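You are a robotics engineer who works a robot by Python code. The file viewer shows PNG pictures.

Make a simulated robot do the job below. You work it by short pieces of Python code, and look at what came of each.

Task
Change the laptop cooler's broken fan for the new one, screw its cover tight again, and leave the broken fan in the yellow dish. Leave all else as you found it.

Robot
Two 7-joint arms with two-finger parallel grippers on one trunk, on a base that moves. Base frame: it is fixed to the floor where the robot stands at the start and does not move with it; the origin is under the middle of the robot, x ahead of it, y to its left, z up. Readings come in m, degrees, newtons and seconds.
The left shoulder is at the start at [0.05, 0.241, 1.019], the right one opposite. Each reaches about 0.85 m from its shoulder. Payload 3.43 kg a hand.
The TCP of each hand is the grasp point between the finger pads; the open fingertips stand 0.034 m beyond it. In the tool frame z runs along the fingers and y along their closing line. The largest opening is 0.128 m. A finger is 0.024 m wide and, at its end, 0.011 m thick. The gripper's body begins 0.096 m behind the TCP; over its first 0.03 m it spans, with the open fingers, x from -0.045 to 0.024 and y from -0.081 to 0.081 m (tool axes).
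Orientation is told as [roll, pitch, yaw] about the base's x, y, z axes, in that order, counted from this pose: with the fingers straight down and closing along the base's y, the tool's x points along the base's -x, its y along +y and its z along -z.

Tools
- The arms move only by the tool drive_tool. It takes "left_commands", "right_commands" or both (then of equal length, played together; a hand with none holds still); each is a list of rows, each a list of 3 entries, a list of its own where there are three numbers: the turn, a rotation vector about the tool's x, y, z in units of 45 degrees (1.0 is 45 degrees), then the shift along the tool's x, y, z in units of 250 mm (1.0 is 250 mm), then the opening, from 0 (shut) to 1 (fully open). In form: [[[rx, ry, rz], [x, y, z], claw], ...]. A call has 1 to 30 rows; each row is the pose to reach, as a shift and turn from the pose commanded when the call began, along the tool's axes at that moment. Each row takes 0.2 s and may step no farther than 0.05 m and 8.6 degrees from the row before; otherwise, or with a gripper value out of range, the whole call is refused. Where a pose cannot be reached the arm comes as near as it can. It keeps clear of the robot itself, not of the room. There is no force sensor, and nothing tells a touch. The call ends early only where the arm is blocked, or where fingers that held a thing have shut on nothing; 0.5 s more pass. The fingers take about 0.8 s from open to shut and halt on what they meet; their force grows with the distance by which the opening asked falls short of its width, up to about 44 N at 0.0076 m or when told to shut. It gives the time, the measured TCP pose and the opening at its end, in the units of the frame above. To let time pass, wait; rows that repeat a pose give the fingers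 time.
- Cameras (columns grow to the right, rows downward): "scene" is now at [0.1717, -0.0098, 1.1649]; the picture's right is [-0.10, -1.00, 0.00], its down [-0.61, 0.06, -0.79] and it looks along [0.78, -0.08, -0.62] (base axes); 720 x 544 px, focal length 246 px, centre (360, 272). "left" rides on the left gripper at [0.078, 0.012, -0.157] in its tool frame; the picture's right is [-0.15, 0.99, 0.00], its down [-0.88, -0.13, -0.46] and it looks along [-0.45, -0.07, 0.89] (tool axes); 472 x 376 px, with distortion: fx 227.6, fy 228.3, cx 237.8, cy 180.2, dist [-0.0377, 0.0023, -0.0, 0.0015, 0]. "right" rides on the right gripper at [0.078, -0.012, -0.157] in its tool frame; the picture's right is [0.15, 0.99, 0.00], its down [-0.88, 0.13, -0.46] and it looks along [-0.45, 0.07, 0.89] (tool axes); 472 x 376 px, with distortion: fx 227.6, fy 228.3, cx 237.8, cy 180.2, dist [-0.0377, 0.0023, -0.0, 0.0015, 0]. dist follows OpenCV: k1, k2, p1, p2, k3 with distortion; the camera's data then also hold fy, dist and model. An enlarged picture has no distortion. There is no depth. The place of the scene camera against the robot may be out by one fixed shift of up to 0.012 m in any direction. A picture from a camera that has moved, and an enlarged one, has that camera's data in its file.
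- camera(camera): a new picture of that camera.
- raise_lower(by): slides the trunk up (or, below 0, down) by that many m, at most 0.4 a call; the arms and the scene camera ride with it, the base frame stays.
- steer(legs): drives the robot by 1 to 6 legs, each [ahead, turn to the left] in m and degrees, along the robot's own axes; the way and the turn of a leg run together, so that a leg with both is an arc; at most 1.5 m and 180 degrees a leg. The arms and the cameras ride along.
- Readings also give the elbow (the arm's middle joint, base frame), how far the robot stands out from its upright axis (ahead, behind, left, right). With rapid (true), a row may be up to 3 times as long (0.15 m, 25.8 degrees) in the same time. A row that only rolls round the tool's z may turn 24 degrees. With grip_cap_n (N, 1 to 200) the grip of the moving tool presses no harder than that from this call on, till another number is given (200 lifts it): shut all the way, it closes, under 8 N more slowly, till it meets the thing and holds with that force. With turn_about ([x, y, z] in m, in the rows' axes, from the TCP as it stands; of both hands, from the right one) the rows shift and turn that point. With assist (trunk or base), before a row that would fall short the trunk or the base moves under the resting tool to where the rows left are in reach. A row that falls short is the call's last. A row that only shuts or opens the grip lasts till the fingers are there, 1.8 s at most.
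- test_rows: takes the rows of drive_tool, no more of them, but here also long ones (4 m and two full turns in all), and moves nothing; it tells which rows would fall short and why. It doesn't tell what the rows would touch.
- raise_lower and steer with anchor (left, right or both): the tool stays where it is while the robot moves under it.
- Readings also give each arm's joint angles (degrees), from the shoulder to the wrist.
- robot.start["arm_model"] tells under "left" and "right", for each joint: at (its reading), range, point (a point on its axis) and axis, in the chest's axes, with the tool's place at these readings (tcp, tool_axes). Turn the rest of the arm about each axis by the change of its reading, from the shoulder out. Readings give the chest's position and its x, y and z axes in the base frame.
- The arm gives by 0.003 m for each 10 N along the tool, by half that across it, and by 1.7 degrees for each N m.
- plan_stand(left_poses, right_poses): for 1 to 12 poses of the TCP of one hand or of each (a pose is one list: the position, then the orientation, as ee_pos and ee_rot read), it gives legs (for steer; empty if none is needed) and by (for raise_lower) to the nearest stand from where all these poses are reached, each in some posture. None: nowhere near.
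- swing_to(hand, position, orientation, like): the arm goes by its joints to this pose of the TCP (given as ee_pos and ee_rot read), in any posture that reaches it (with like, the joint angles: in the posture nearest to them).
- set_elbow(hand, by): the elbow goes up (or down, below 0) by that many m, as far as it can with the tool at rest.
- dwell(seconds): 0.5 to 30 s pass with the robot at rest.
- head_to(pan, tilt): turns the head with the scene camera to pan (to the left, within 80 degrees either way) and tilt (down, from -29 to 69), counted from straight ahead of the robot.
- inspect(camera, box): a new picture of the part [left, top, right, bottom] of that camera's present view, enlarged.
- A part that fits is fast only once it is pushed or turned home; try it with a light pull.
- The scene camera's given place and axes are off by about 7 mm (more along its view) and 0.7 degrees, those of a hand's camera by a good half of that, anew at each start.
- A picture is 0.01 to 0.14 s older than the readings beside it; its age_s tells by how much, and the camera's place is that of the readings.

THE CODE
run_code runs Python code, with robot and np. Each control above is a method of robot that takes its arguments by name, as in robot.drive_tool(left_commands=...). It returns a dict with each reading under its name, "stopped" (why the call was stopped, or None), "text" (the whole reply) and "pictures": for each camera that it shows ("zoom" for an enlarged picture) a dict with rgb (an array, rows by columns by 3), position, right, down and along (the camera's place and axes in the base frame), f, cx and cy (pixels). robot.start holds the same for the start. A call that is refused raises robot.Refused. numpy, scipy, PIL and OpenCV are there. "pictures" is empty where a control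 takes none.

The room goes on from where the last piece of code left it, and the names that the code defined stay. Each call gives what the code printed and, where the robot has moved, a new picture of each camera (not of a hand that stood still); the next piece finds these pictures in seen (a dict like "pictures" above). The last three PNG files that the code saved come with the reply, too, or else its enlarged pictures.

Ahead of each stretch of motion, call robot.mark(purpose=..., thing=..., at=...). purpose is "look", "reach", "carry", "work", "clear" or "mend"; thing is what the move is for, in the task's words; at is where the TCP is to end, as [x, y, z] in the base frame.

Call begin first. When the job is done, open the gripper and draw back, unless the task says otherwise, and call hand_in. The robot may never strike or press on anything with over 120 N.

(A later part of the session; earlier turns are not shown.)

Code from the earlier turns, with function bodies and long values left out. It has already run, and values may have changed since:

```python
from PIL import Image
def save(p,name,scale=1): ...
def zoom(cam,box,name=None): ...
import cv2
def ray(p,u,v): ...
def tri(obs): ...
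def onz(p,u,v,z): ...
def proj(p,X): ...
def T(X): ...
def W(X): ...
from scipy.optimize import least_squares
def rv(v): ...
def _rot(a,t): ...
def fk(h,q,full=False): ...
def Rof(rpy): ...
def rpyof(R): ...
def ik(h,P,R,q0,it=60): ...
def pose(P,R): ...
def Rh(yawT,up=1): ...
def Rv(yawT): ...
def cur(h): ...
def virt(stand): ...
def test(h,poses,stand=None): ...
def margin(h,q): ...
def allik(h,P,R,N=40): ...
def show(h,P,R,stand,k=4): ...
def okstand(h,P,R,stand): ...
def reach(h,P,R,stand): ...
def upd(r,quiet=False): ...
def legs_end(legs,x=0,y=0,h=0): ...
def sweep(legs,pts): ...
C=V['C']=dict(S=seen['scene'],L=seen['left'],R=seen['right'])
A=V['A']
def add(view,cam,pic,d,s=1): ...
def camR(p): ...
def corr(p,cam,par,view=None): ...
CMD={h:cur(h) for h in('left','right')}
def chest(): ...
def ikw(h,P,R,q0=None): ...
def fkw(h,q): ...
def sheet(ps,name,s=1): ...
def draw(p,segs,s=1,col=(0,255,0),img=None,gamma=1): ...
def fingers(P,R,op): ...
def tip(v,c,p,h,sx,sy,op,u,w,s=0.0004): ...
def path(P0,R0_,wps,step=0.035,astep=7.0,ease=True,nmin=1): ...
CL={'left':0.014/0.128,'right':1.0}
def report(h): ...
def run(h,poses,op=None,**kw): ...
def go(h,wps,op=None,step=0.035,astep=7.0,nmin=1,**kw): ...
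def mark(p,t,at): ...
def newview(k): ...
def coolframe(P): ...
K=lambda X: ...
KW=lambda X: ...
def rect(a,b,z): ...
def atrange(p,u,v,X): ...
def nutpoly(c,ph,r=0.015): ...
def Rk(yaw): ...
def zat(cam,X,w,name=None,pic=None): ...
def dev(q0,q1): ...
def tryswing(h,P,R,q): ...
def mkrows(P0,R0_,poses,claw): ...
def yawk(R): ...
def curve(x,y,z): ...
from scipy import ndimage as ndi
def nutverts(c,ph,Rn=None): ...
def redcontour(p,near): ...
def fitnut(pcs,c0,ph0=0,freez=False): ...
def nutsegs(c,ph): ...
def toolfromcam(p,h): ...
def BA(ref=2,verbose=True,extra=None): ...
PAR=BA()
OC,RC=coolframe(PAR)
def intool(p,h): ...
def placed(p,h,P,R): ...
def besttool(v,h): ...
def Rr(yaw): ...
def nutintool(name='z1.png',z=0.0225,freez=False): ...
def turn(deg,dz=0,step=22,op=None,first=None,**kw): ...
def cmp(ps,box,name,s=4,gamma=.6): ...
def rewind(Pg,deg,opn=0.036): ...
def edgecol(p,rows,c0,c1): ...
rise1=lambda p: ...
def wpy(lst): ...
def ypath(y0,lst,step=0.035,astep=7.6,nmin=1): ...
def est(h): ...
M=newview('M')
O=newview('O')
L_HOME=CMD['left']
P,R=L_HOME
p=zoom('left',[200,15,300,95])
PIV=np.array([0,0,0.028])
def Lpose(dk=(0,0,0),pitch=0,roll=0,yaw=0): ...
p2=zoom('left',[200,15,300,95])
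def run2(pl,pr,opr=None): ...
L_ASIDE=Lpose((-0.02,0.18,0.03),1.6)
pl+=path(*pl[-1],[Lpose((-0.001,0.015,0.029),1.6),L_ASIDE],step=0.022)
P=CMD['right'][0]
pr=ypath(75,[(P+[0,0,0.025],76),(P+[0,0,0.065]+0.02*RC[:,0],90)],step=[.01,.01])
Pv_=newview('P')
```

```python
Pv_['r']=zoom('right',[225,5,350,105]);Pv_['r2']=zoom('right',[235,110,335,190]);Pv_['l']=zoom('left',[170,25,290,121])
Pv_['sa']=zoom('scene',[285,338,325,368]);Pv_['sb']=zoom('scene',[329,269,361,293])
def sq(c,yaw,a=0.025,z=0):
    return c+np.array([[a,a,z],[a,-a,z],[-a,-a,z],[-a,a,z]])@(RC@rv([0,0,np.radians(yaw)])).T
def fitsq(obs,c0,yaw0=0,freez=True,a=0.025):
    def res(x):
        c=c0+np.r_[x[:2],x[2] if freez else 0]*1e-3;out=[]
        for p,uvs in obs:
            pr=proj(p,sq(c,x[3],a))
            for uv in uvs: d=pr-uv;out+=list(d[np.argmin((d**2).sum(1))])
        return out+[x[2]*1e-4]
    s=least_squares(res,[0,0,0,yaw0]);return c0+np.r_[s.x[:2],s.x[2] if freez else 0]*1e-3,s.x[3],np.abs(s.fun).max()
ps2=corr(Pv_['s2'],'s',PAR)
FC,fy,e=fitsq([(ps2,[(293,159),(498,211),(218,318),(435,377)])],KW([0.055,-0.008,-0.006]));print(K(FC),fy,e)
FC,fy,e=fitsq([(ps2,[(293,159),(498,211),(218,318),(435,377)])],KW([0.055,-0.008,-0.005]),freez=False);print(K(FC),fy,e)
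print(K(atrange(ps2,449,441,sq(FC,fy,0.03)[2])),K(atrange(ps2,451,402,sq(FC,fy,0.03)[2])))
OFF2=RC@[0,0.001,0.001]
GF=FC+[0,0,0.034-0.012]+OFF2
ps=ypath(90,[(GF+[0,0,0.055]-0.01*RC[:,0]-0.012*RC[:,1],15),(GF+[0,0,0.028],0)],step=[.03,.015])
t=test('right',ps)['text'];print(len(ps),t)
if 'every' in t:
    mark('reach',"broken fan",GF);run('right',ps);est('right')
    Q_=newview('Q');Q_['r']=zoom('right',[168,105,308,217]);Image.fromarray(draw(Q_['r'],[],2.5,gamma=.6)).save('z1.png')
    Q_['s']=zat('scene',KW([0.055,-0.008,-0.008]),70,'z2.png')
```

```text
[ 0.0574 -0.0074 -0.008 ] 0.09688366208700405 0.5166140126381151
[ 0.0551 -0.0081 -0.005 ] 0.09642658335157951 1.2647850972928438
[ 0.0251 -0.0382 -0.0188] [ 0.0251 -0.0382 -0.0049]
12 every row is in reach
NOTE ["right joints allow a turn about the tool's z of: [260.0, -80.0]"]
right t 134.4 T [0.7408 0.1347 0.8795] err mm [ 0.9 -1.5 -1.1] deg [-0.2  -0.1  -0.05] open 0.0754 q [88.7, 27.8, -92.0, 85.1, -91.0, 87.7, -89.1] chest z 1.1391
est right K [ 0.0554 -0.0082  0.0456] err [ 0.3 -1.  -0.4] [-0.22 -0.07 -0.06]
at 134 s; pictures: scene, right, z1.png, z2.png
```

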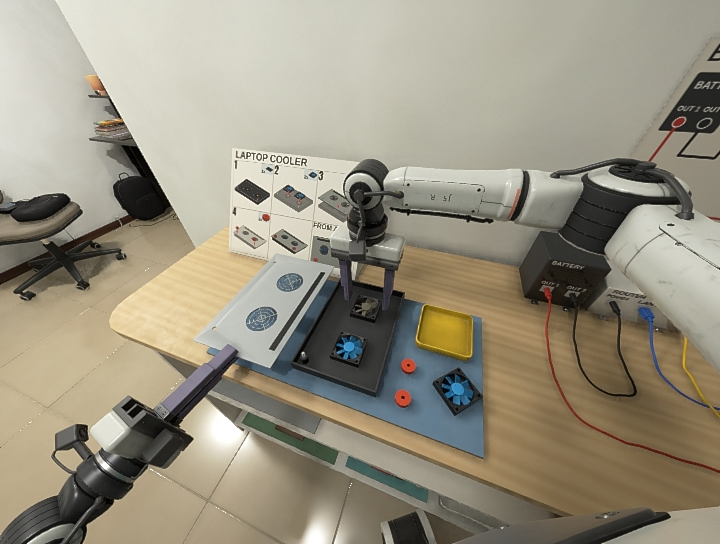

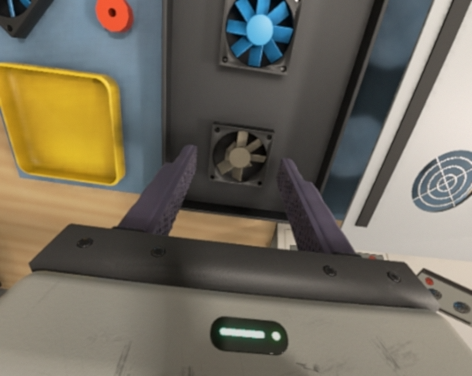

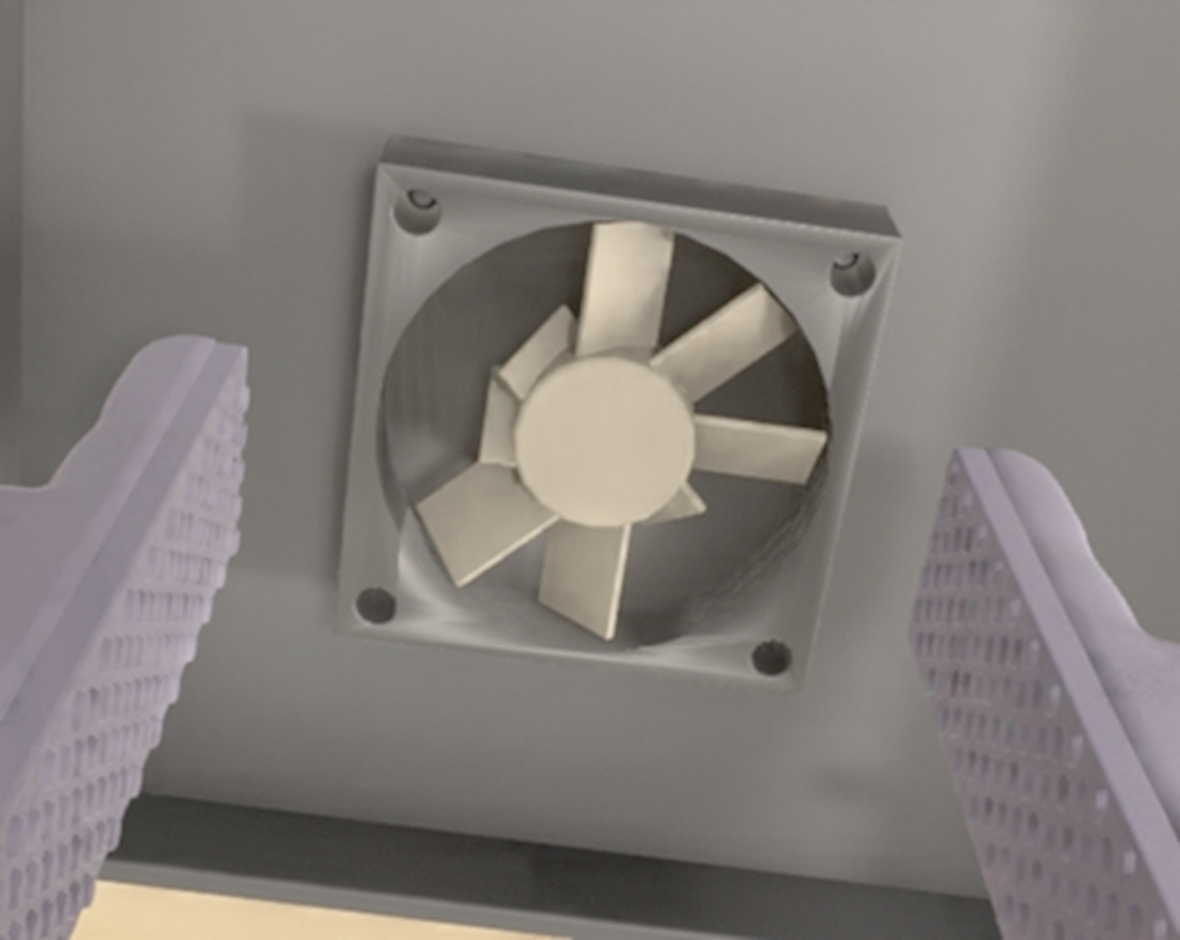

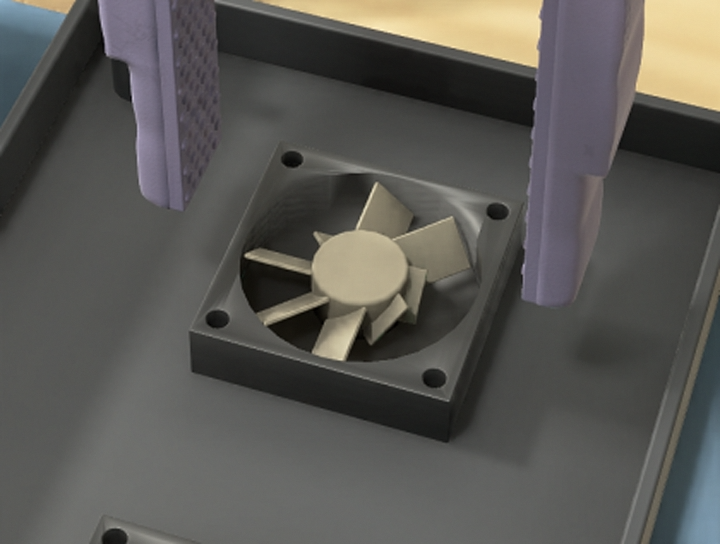

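```python
hr=np.array([(418,211.5),(852.5,274.5),(376,605),(771.5,657.5)])/2.5-0.3
hs=np.array([(291.5,159),(497,211),(217,318.5),(434,377.5)])
Pe,Re=est('right');prw=placed(Q_['r'],'right',Pe,Re);psw=corr(Q_['s'],'s',PAR)
for ob in([(prw,hr)],[(prw,hr),(psw,hs)]):
    c,y,e=fitsq(ob,FC);print(K(c),y,e)
pt=placed(Q_['r'],'right',np.zeros(3),Rk(0))
c,y,e=fitsq([(pt,hr)],np.array([0,0,-0.05]));print('tool',c@Rk(0),y,e)
cr=np.array([(378,163),(901,238),(336,631),(801,692)])/2.5-0.3
print([onz(pt,*uv,c[2])@Rk(0) for uv in cr])
print('tips',onz(pt,247/2.5-.3,347/2.5-.3,-0.034)@Rk(0),onz(pt,955/2.5-.3,448/2.5-.3,-0.034)@Rk(0))
print('tips scene',K(atrange(psw,183,209,Pe+Re@[0.012,0.0383,0.034])),K(atrange(psw,523,299,Pe+Re@[0.012,-0.0383,0.034])),K(Pe+Re@[0.012,0.0383,0.034]),K(Pe+Re@[0.012,-0.0383,0.034]))
o_,d_=ray(pt,422/2.5-.3,199/2.5-.3);hc=sq(c,y)[2];s_=(hc[:2]-o_[:2])@d_[:2]/(d_[:2]@d_[:2]);print('pin top below fan top',c[2]-(o_+s_*d_)[2])
```

```text
est right K [ 0.0554 -0.0082  0.0456] err [ 0.3 -1.  -0.4] [-0.22 -0.07 -0.06]
[ 0.0565 -0.0068 -0.0076] 0.15695854960208575 0.2004181383192929
[ 0.0566 -0.0072 -0.0074] 0.15891688353390665 1.7679468871175743
tool [-0.001   0.0018  0.0532] -0.04322204323164335 0.20937520683469302
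[array([ 0.0288, -0.0282,  0.0532]), array([0.0289, 0.0313, 0.0532]), array([-0.0303, -0.0279,  0.0532]), array([-0.0304,  0.0314,  0.0532])]
tips [ 0.0121 -0.0386  0.034 ] [0.0118 0.0383 0.034 ]
tips scene [0.0436 0.0293 0.012 ] [ 0.0438 -0.0481  0.0117] [0.0433 0.0299 0.0113] [ 0.0435 -0.0467  0.0119]
pin top below fan top 0.005622285626183554
at 134 s; pictures: none, as the robot has not moved
```

```python
FC=KW([0.0565,-0.0072,-0.0073])
P,R=CMD['right'];ct=c@Rk(0);GF=P+R@[ct[0],ct[1]+0.0002,ct[2]-0.023]
mark('reach',"broken fan",GF)
go('right',[(GF,R)],step=0.011);est('right')
def blob(p,uv,r):
    """centre of a round hole near uv, from its rim"""
    g=cv2.GaussianBlur(np.log(np.asarray(p['rgb']).astype('float32').mean(2)+8),(0,0),0.7);return g
def fitholes(p,c0,yaw0=0,freez=True,rad=0.00255):
    g=blob(p,None,None);th=np.linspace(0,2*np.pi,32,endpoint=False);ring=np.c_[np.cos(th),np.sin(th),0*th]
    def score(x):
        c=c0+np.r_[x[:2],x[2] if freez else 0]*1e-3;H_=sq(c,x[3]);s=0
        a=proj(p,(H_[:,None]+ring*(rad-0.00035)).reshape(-1,3));b=proj(p,(H_[:,None]+ring*(rad+0.00035)).reshape(-1,3))
        d=ndi.map_coordinates(g,b.T[::-1],order=1,mode='nearest')-ndi.map_coordinates(g,a.T[::-1],order=1,mode='nearest')
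        return -np.tanh(d*2).mean()
    from scipy.optimize import minimize
    grid=[[x,y,0,yaw0+w] for x in np.arange(-4,4.1,.7) for y in np.arange(-4,4.1,.7) for w in(-1.5,0,1.5)]
    x0=np.array(min(grid,key=score),float);s=minimize(score,x0,method='Nelder-Mead',options=dict(initial_simplex=np.r_[[x0],x0+np.diag([.5,.5,1.5,.5])],xatol=.005,fatol=1e-6,maxiter=2000))
    return c0+np.r_[s.x[:2],s.x[2] if freez else 0]*1e-3,s.x[3],-s.fun
def fansegs(c,y):
    th=np.linspace(0,2*np.pi,25);ring=np.c_[np.cos(th),np.sin(th),0*th]*0.00255;o=sq(c,y,0.03)
    return [h+ring for h in sq(c,y)]+[np.r_[o,o[:1]]]
def fanintool(z=0.023,name='z1.png'):
    p=zoom('right',[178,118,298,214]);pt=placed(p,'right',np.zeros(3),Rk(0))
    c,y,s=fitholes(pt,np.array([0,0,-z]))
    if name: Image.fromarray(draw(pt,fansegs(c,y),2,gamma=.6)).save(name)
    print('fan in tool mm',(c@Rk(0)*1e3).round(2),'yaw',round(y,2),round(s,2));return p,c@Rk(0),y
_=fanintool()
Q_['s2']=zat('scene',KW([0.055,-0.008,-0.008]),70,'z2.png')
```

```text
NOTE ["right joints allow a turn about the tool's z of: [260.0, -80.0]"]
right t 135.5 T [0.7398 0.1379 0.8494] err mm [-1.1 -0.1 -1. ] deg [-0.2  -0.1   0.15] open 0.0754 q [85.8, 26.9, -93.3, 83.6, -93.3, 84.8, -89.6] chest z 1.1391
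est right K [ 0.0555 -0.0053  0.0146] err [-0.6  0.  -1.2] [-0.26 -0.11  0.14]
fan in tool mm [-0.65 -1.49 22.64] yaw -0.24 0.83
at 136 s; pictures: scene, right, z1.png, z2.png
```

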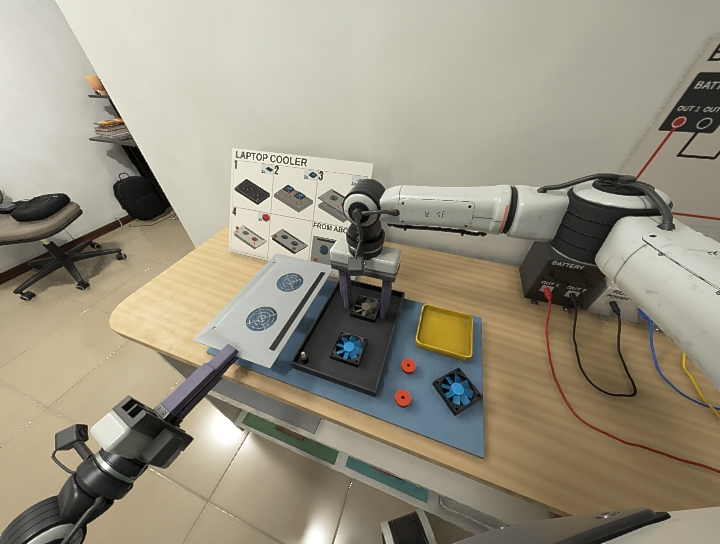

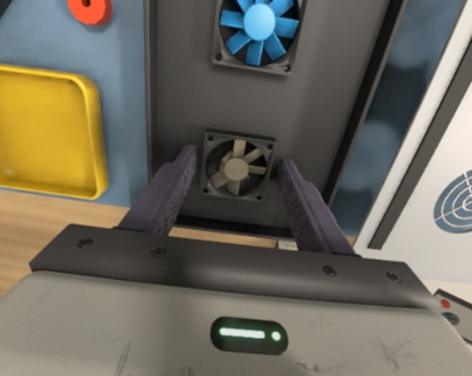

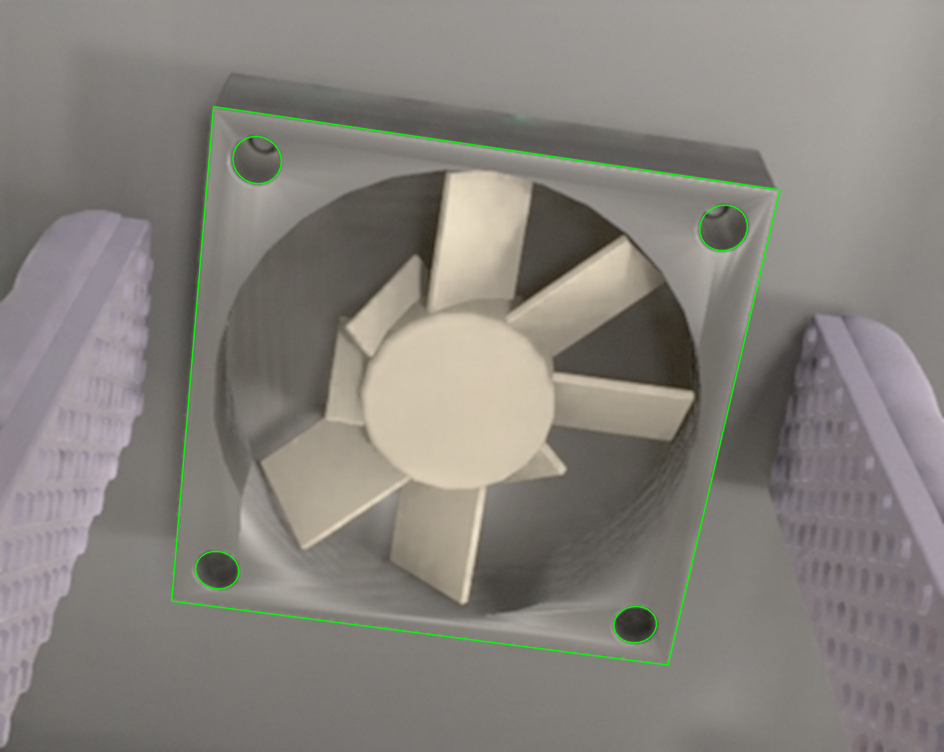

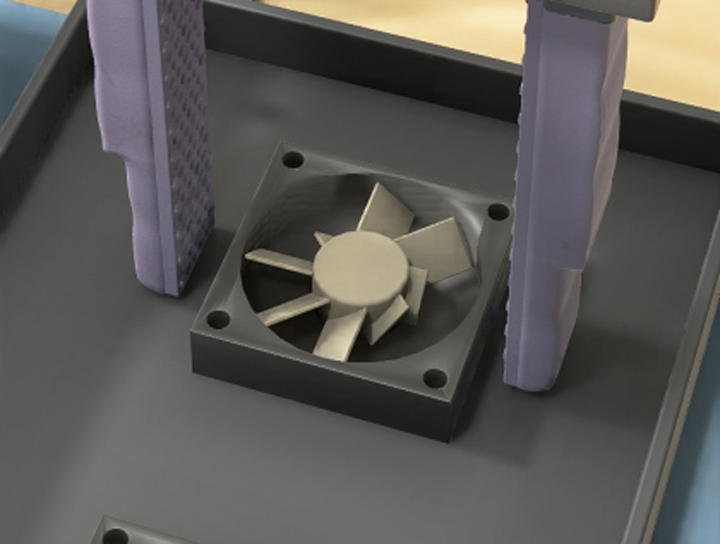

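```python
RF=dict(fan=_[0],c=_[1],y=_[2],near=zoom('right',[195,0,315,96]),full=robot.camera(camera='right')['pictures']['right'],s=zoom('scene',[270,265,440,405]),s2=Q_['s2'])
P,R=CMD['right'];GF=P+R@[-0.0003,-0.001,0]
mark('work',"broken fan",GF+[0,0,0.02])
run('right',[(GF,R)],0);fanintool(name=None);est('right')
run('right',[(GF+[0,0,z],R) for z in(0.0015,0.0035,0.006)]);fanintool();est('right')
s=zoom('scene',[270,265,440,405]);sheet([RF['s'],s],'z2.png');Image.fromarray(draw(RF['near'],[],2,gamma=.6)).save('z3.png')
```

```text
NOTE ["right joints allow a turn about the tool's z of: [260.0, -80.0]"]
right t 136.6 T [0.7417 0.1361 0.8494] err mm [ 0.5 -0.9 -1. ] deg [0.2  0.   0.15] open 0.0587 q [85.7, 27.4, -93.2, 84.0, -93.3, 84.5, -89.8] chest z 1.1391
fan in tool mm [-0.22 -0.1  22.5 ] yaw -0.22 0.84
est right K [ 0.057  -0.007   0.0144] err [ 0.6 -0.7 -1.4] [0.1  0.01 0.1 ]
NOTE ["right joints allow a turn about the tool's z of: [260.0, -80.0]"]
right t 137.5 T [0.7398 0.1363 0.8553] err mm [-1.4 -0.7 -1.1] deg [0.2  0.   0.15] open 0.0587 q [86.3, 27.3, -92.9, 84.1, -92.9, 85.1, -89.7] chest z 1.1391
fan in tool mm [-0.19 -0.09 22.52] yaw -0.27 0.86
est right K [ 0.0564 -0.0065  0.0207] err [-0.  -0.2 -1.1] [0.14 0.02 0.11]
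at 138 s; pictures: scene, right, z1.png, z2.png, z3.png
```

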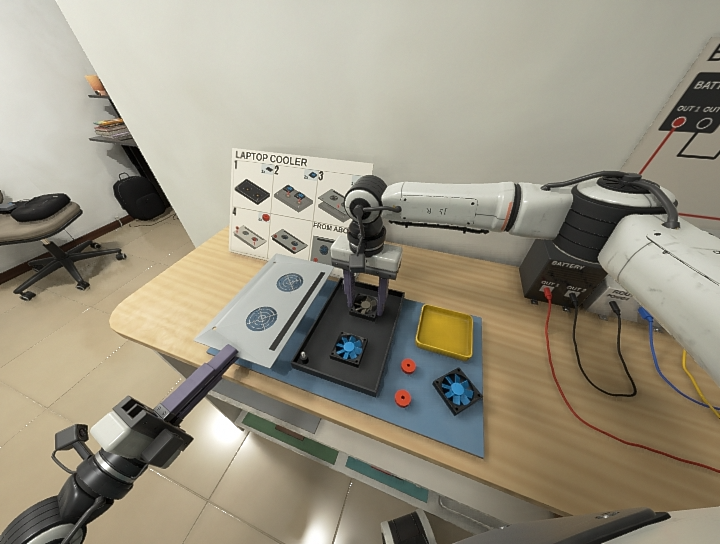

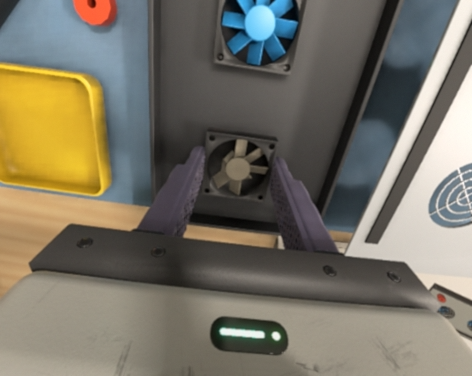

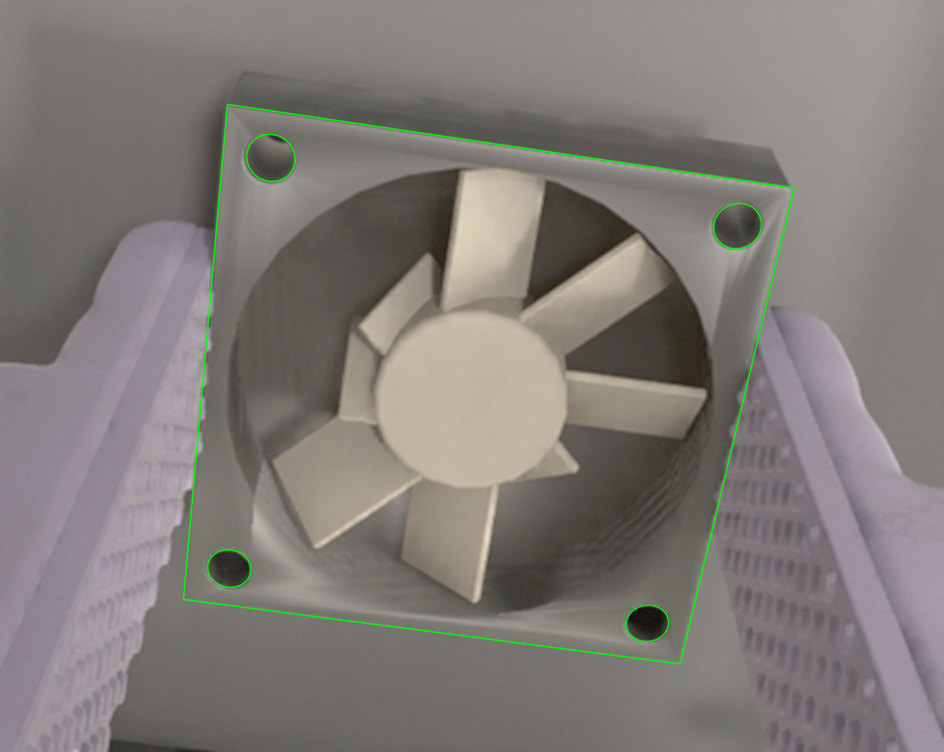

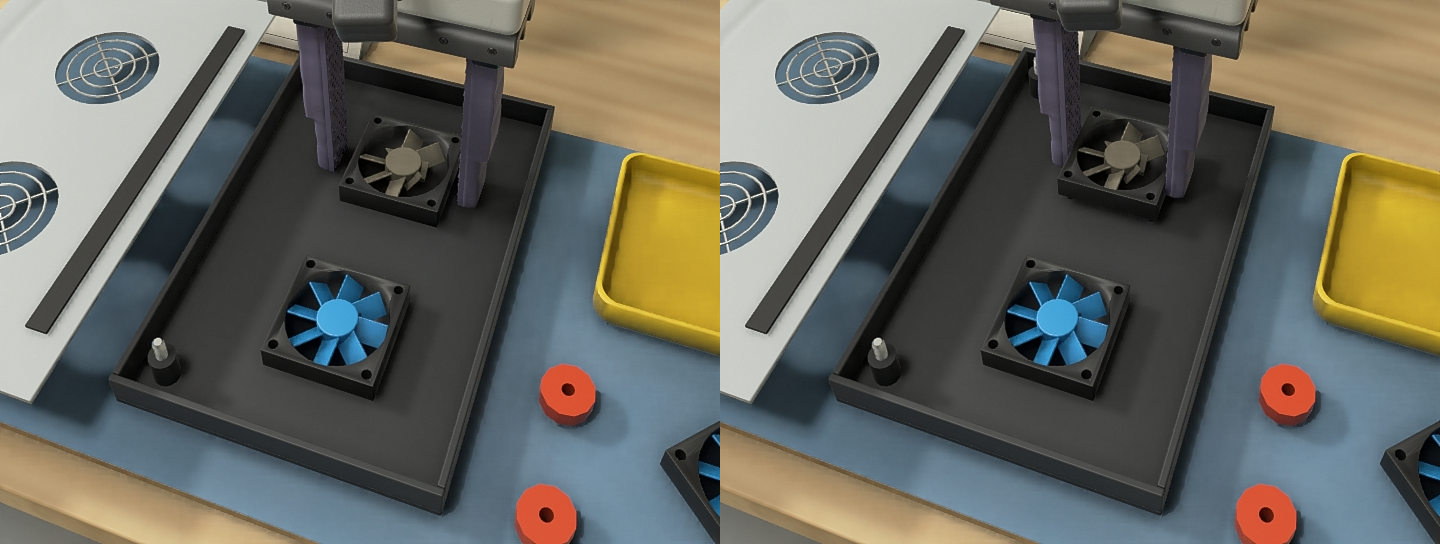

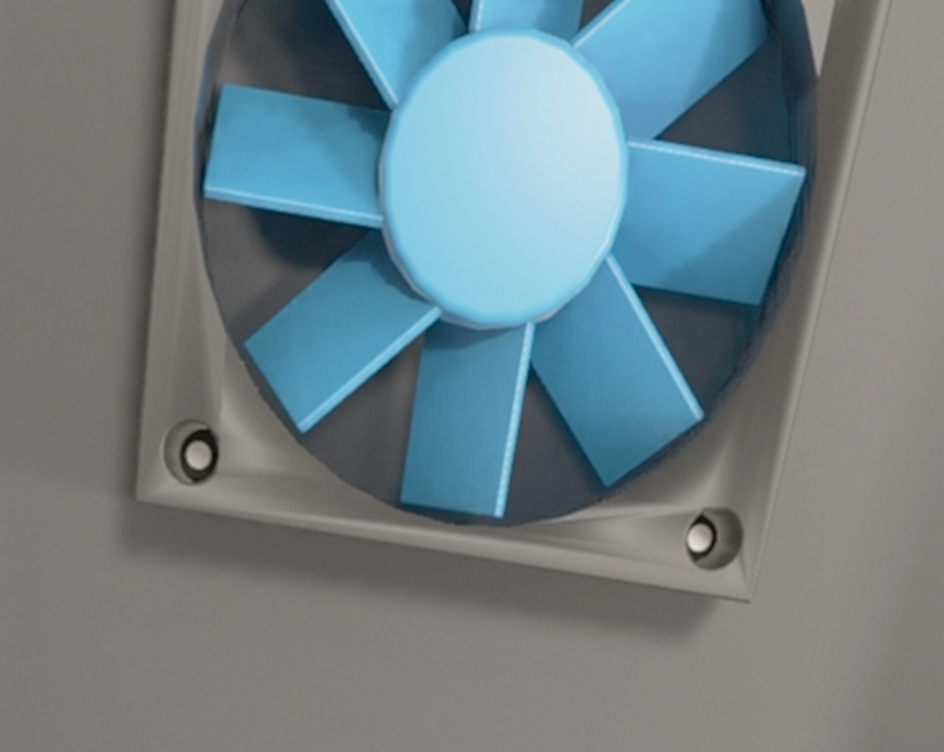

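```python
RF['near6']=zoom('right',[195,0,315,96]);RF['s6']=zat('scene',KW([0.055,-0.008,-0.008]),70);RF['fan6']=fanintool(name=None)
DC=np.array([0.0505,-0.186,0])
pc=corr(C['s2'],'s',PAR,'C');pr=corr(C['r2'],'r',PAR,'C')
sd=zat('scene',KW(DC+[0,0,-0.015]),90);rd=zoom('right',[0,55,185,205])
segs=[KW(rect(.05,.05,-0.004)+DC)];seg2=[KW(rect(.045,.045,-0.025)+DC)]
ims=[]
for p,s in((corr(sd,'s',PAR),1),(pr,1.5),(placed(rd,'right',*est('right')),1.5),(corr(A['s2'],'s',PAR,'A'),1)):
    ims.append(draw(p,seg2,s,(255,0,0),draw(p,segs,s)))
sheet(ims,'z1.png')
```

```text
fan in tool mm [-0.19 -0.09 22.53] yaw -0.26 0.86
est right K [ 0.0564 -0.0065  0.0207] err [-0.  -0.2 -1.1] [0.14 0.02 0.11]
at 138 s; pictures: z1.png
```

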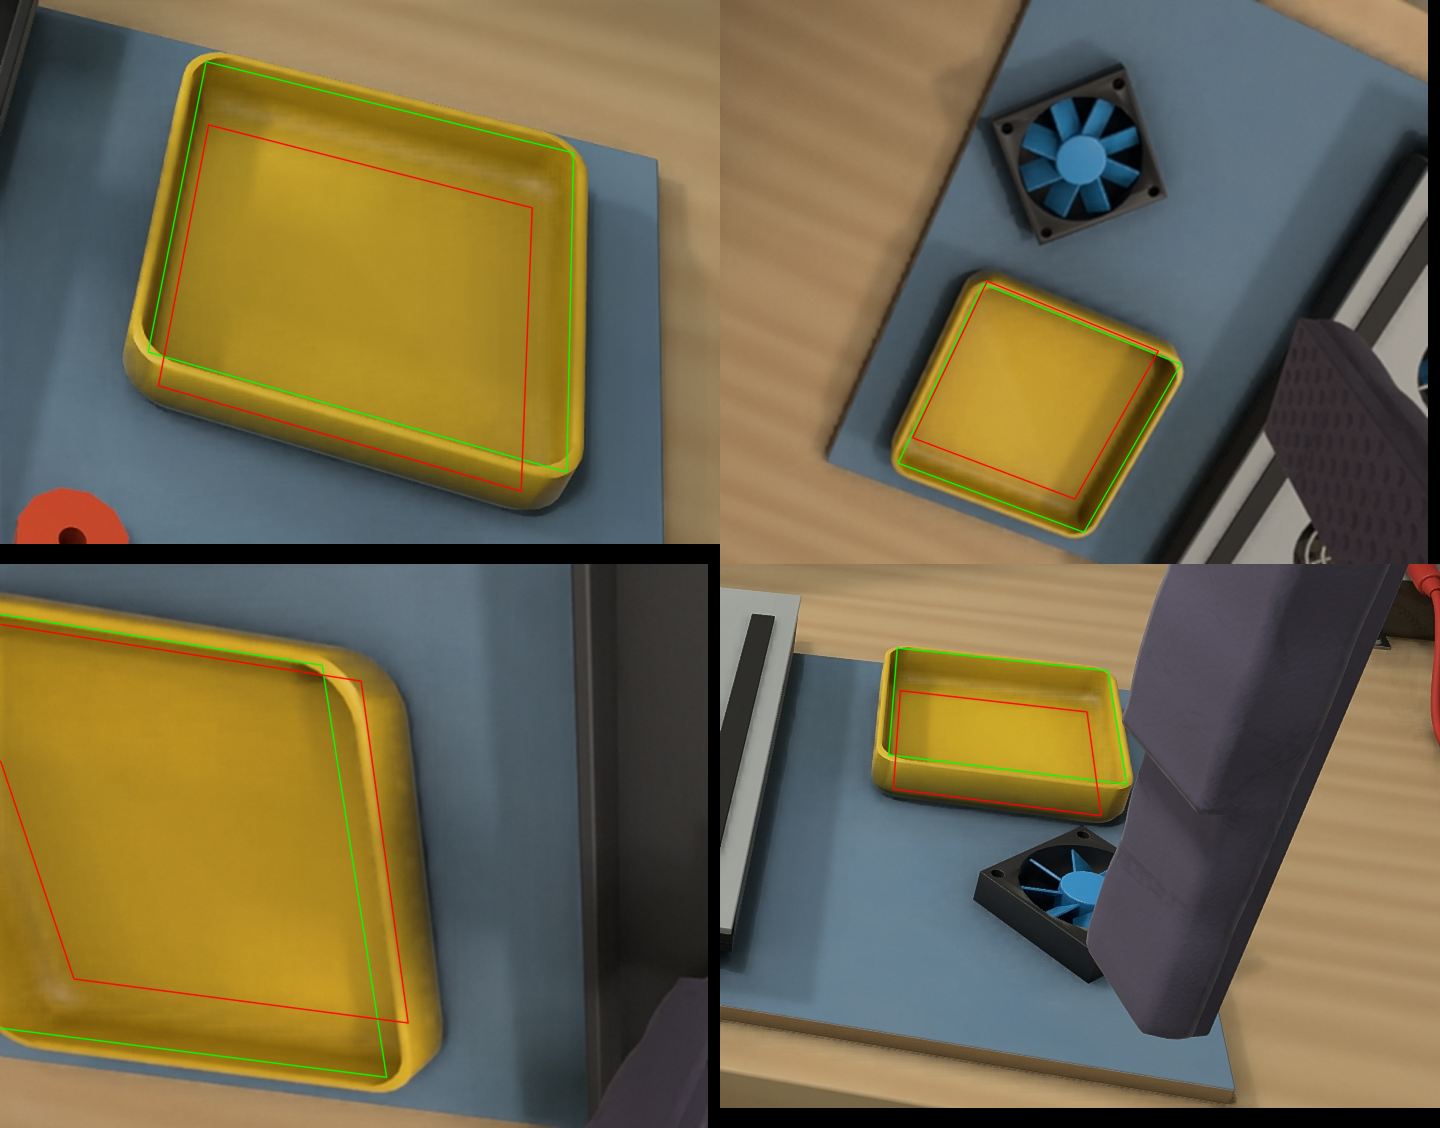

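```python
NF=(PAR['hN']+PAR['hL']+PAR['hF']+PAR['hR'])/4
pn=corr(zat('scene',NF,80),'s',PAR);NF2,nfy,s=fitholes(pn,NF,45,freez=False);print(K(NF),K(NF2),nfy,s)
PD=KW(DC+[0,0,-0.0255+0.0365+0.001])
P=CMD['right'][0]
ps=ypath(0,[(P+[0,0,0.012],0),(P+[0,0,0.036]-0.012*RC[:,1],3),(PD+[0,0,0.045]+0.012*RC[:,1],36),(PD+[0,0,0.010],40),(PD,40)],step=[.007,.018,.035,.018,.005])
t=test('right',ps+[(PD+[0,0,0.04],Rr(42)),(NF+[0,0,0.065],Rr(nfy)),(NF+[0,0,0.023],Rr(nfy))])['text'];print(len(ps),t);print(np.array([K(p) for p,_ in ps]))
if 'every' in t:
    mark('carry',"broken fan",PD);run('right',ps);est('right');fanintool()
    R_=newview('R');R_['s']=zoom('scene',[270,265,440,405],'z3.png');R_['s2']=zat('scene',KW([0.055,-0.008,-0.008]),70,'z2.png')
```

```text
[-0.065  -0.2184 -0.0122] [-0.0649 -0.2185 -0.0122] 45.24141687354658 0.9355339407920837
12 every row is in reach
[[ 0.0564 -0.0063  0.0271]
 [ 0.0564 -0.0067  0.0371]
 [ 0.0564 -0.015   0.056 ]
 [ 0.056  -0.0336  0.0578]
 [ 0.0545 -0.0719  0.0577]
 [ 0.0526 -0.1174  0.0575]
 [ 0.051  -0.1564  0.0573]
 [ 0.0505 -0.1754  0.0565]
 [ 0.0505 -0.183   0.039 ]
 [ 0.0505 -0.186   0.0216]
 [ 0.0505 -0.186   0.0149]
 [ 0.0505 -0.186   0.012 ]]
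NOTE ["right joints allow a turn about the tool's z of: [300.0, -40.0]"]
right t 140.3 T [ 0.7309 -0.0436  0.8477] err mm [-1.8 -0.9  1.1] deg [ 0.19 -0.14  0.05] open 0.0587 q [84.8, 60.6, -94.5, 114.4, -96.2, 82.8, -132.3] chest z 1.1401
est right K [ 0.0485 -0.1865  0.0127] err [-2.  -0.5  0.7] [ 0.12 -0.16  0.05]
fan in tool mm [-0.22 -0.16 22.45] yaw -0.25 0.91
at 140 s; pictures: scene, right, z1.png, z3.png, z2.png
```

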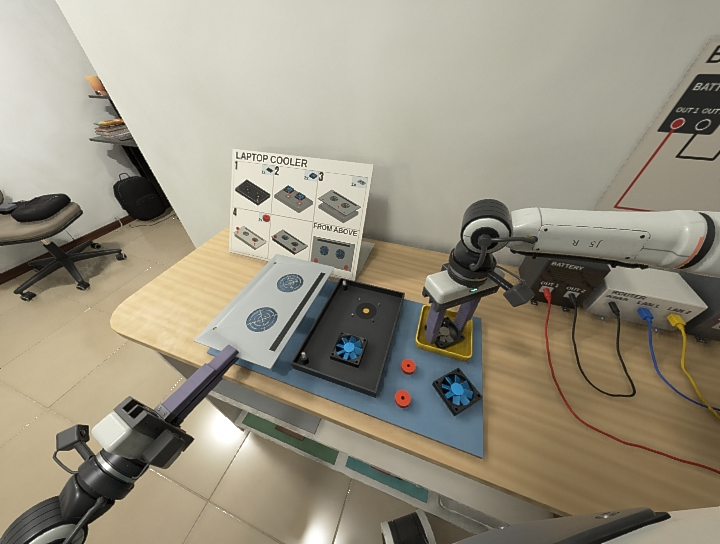

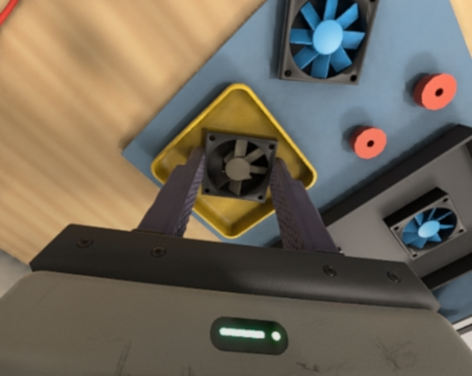

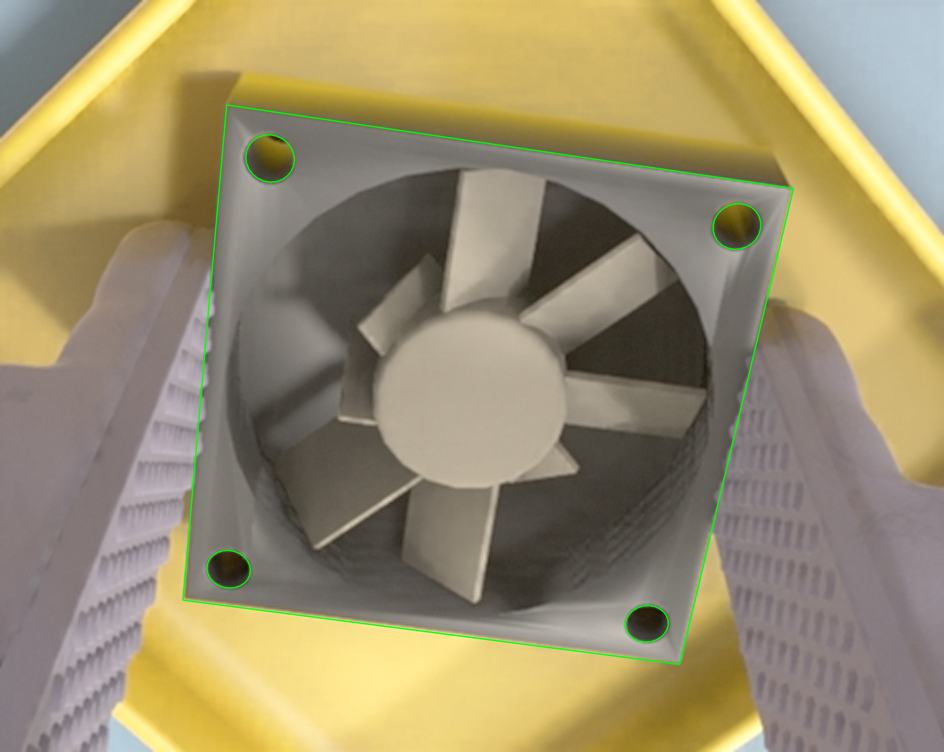

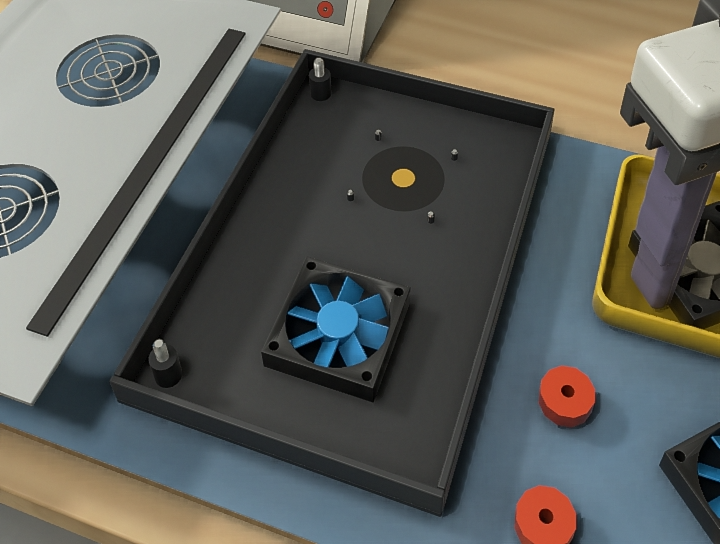

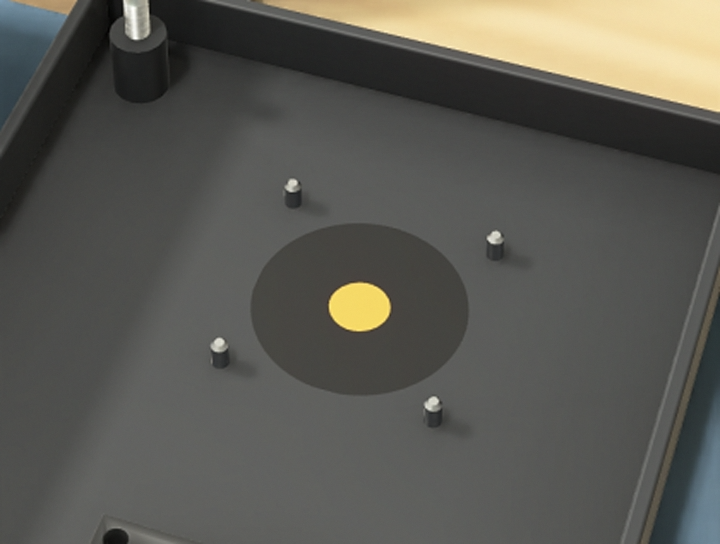

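```python
P,R=CMD['right']
mark('clear',"broken fan",P+[0,0,0.04])
run('right',[(P-[0,0,0.001],R)]*2,[0,0.070]);fanintool(name=None);est('right')
GN=NF2+[0,0,0.023]+RC@[0.001,0.0005,0.0005]
ps=ypath(40,[(P+[0,0,0.022],40),(P+[0,0,0.042]-0.02*RC[:,0]-0.005*RC[:,1],41),(GN+[0,0,0.04]+0.012*RC[:,0],nfy),(GN+[0,0,0.02],nfy)],step=[.011,.02,.03,.012])
mark('reach',"new fan",GN);run('right',ps,[0.070]*2+[0.076]*(len(ps)-2));est('right')
_=fanintool(0.043)
```

```text
NOTE ["right joints allow a turn about the tool's z of: [300.0, -40.0]"]
right t 141.2 T [ 0.7312 -0.0435  0.8457] err mm [-1.6 -0.8  0.1] deg [ 0.26 -0.08  0.05] open 0.0694 q [84.6, 60.7, -94.6, 114.3, -96.3, 82.6, -132.5] chest z 1.14
fan in tool mm [-0.38  0.42 20.72] yaw -0.25 0.9
est right K [ 0.0492 -0.1859  0.0104] err [-1.3  0.1 -0.6] [ 0.23 -0.03  0.06]
NOTE ["right joints allow a turn about the tool's z of: [290.0, -50.0]"]
right t 143.4 T [ 0.6148 -0.0735  0.8663] err mm [-3.1 -0.6  0.4] deg [0.2 0.  0. ] open 0.0759 q [86.0, 66.3, -95.3, 139.7, -97.9, 85.4, -118.0] chest z 1.1402
est right K [-0.0659 -0.2187  0.0309] err [-2.  -0.7 -0.4] [0.2  0.03 0.09]
fan in tool mm [-0.71 -1.29 43.89] yaw -0.19 0.91
at 143 s; pictures: scene, right, z1.png
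```

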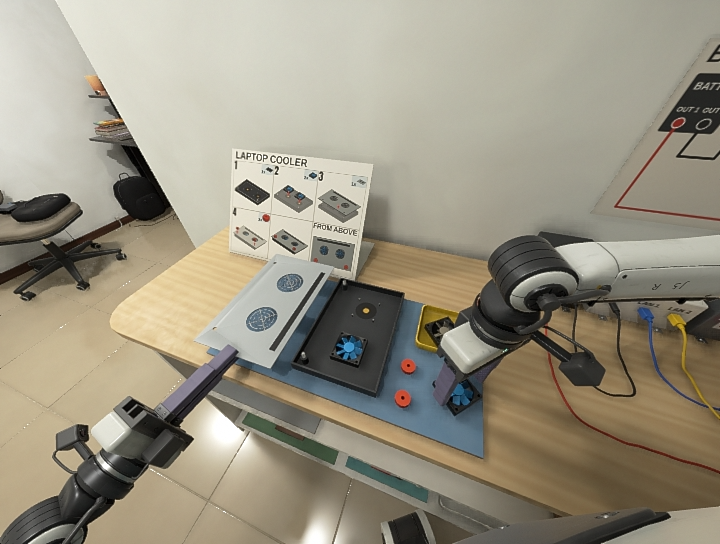

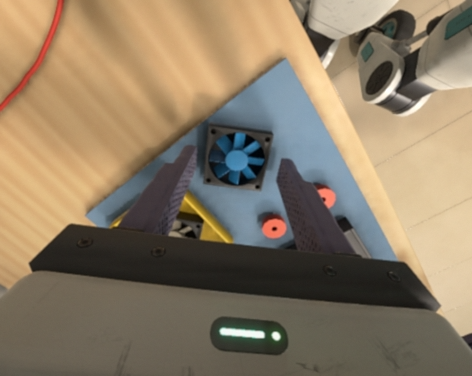

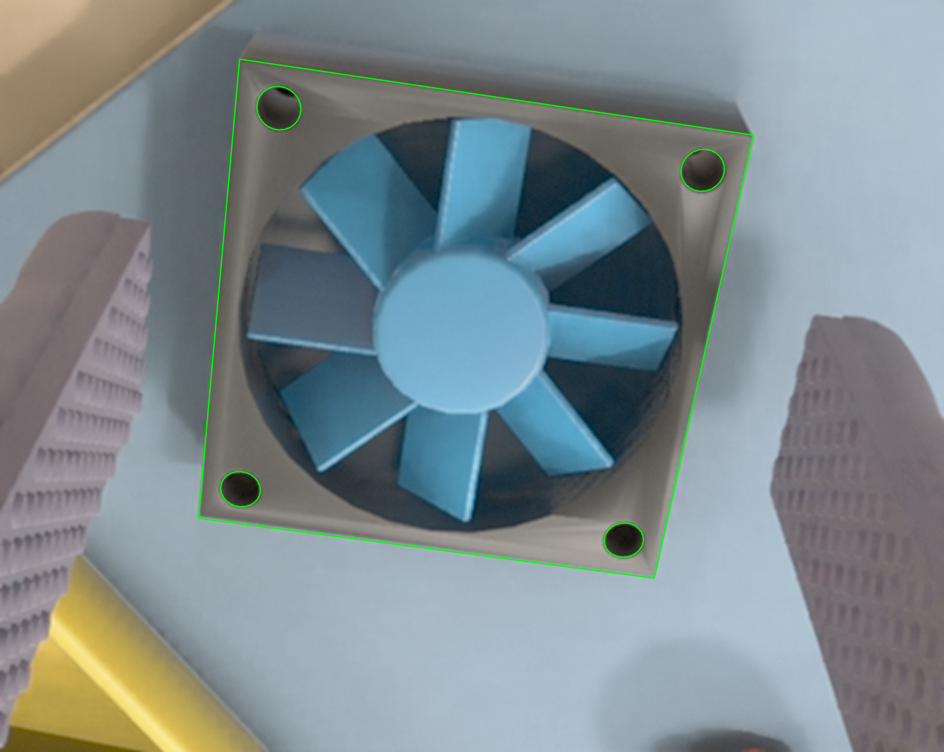

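```python
P,R=CMD['right'];ct=_[1];GN=P+R@[ct[0],ct[1]+0.0002,ct[2]-0.0225];Rn=Rr(nfy+0.05)
ps=path(P,R,[(GN,Rn)],step=0.011)
run('right',ps+[ps[-1]],[0.076]*len(ps)+[0]);NFT=fanintool();est('right')
# reference: where the good fan stood in the hand camera while the old fan sat on its pins
def nearfan(p,z,name=None):
    pt=placed(p,'right',np.zeros(3),Rk(0));c,y,s=fitholes(pt,Rk(0)@[0.11,0,z],freez=False)
    if name: Image.fromarray(draw(pt,fansegs(c,y),2,gamma=.6)).save(name)
    print('good fan in tool',(c@Rk(0)*1e3).round(2),round(y,2),round(s,2));return c@Rk(0),y
print(RF['c'],RF['y']);nearfan(RF['near'],RF['c'][2],'z2.png');nearfan(RF['near6'],0.0285,'z3.png')
ps_=corr(R_['s2'],'s',PAR)
c,y,e=fitsq([(ps_,[(292.5,182.5),(496,234),(219.5,341.5),(434,400.5)])],FC-[0,0,0.007]);print('pins',K(c),y,e)
print(K(atrange(ps_,359.5,306.5,FC.copy())))
```

```text
NOTE ["right joints allow a turn about the tool's z of: [290.0, -50.0]"]
right t 145.6 T [ 0.6177 -0.0747  0.8443] err mm [-1.4 -1.4 -0.2] deg [ 0.27 -0.07 -0.15] open 0.0588 q [83.0, 66.2, -97.2, 138.7, -102.1, 83.2, -118.4] chest z 1.1402
fan in tool mm [ 0.17 -0.17 22.79] yaw -0.26 0.9
est right K [-0.0638 -0.2197  0.0091] err [-1.2 -1.4 -0.8] [ 0.22 -0.03 -0.1 ]
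[-0.0007 -0.0015  0.0226] -0.23712857789486885
good fan in tool [109.27  -1.81  22.64] 0.47 0.43
good fan in tool [109.6   -0.86  28.5 ] 0.21 0.43
pins [ 0.057  -0.0076 -0.0157] 0.2633189701832234 0.38494115912385496
[ 0.0566 -0.0076 -0.0223]
at 146 s; pictures: scene, right, z1.png, z2.png, z3.png
```

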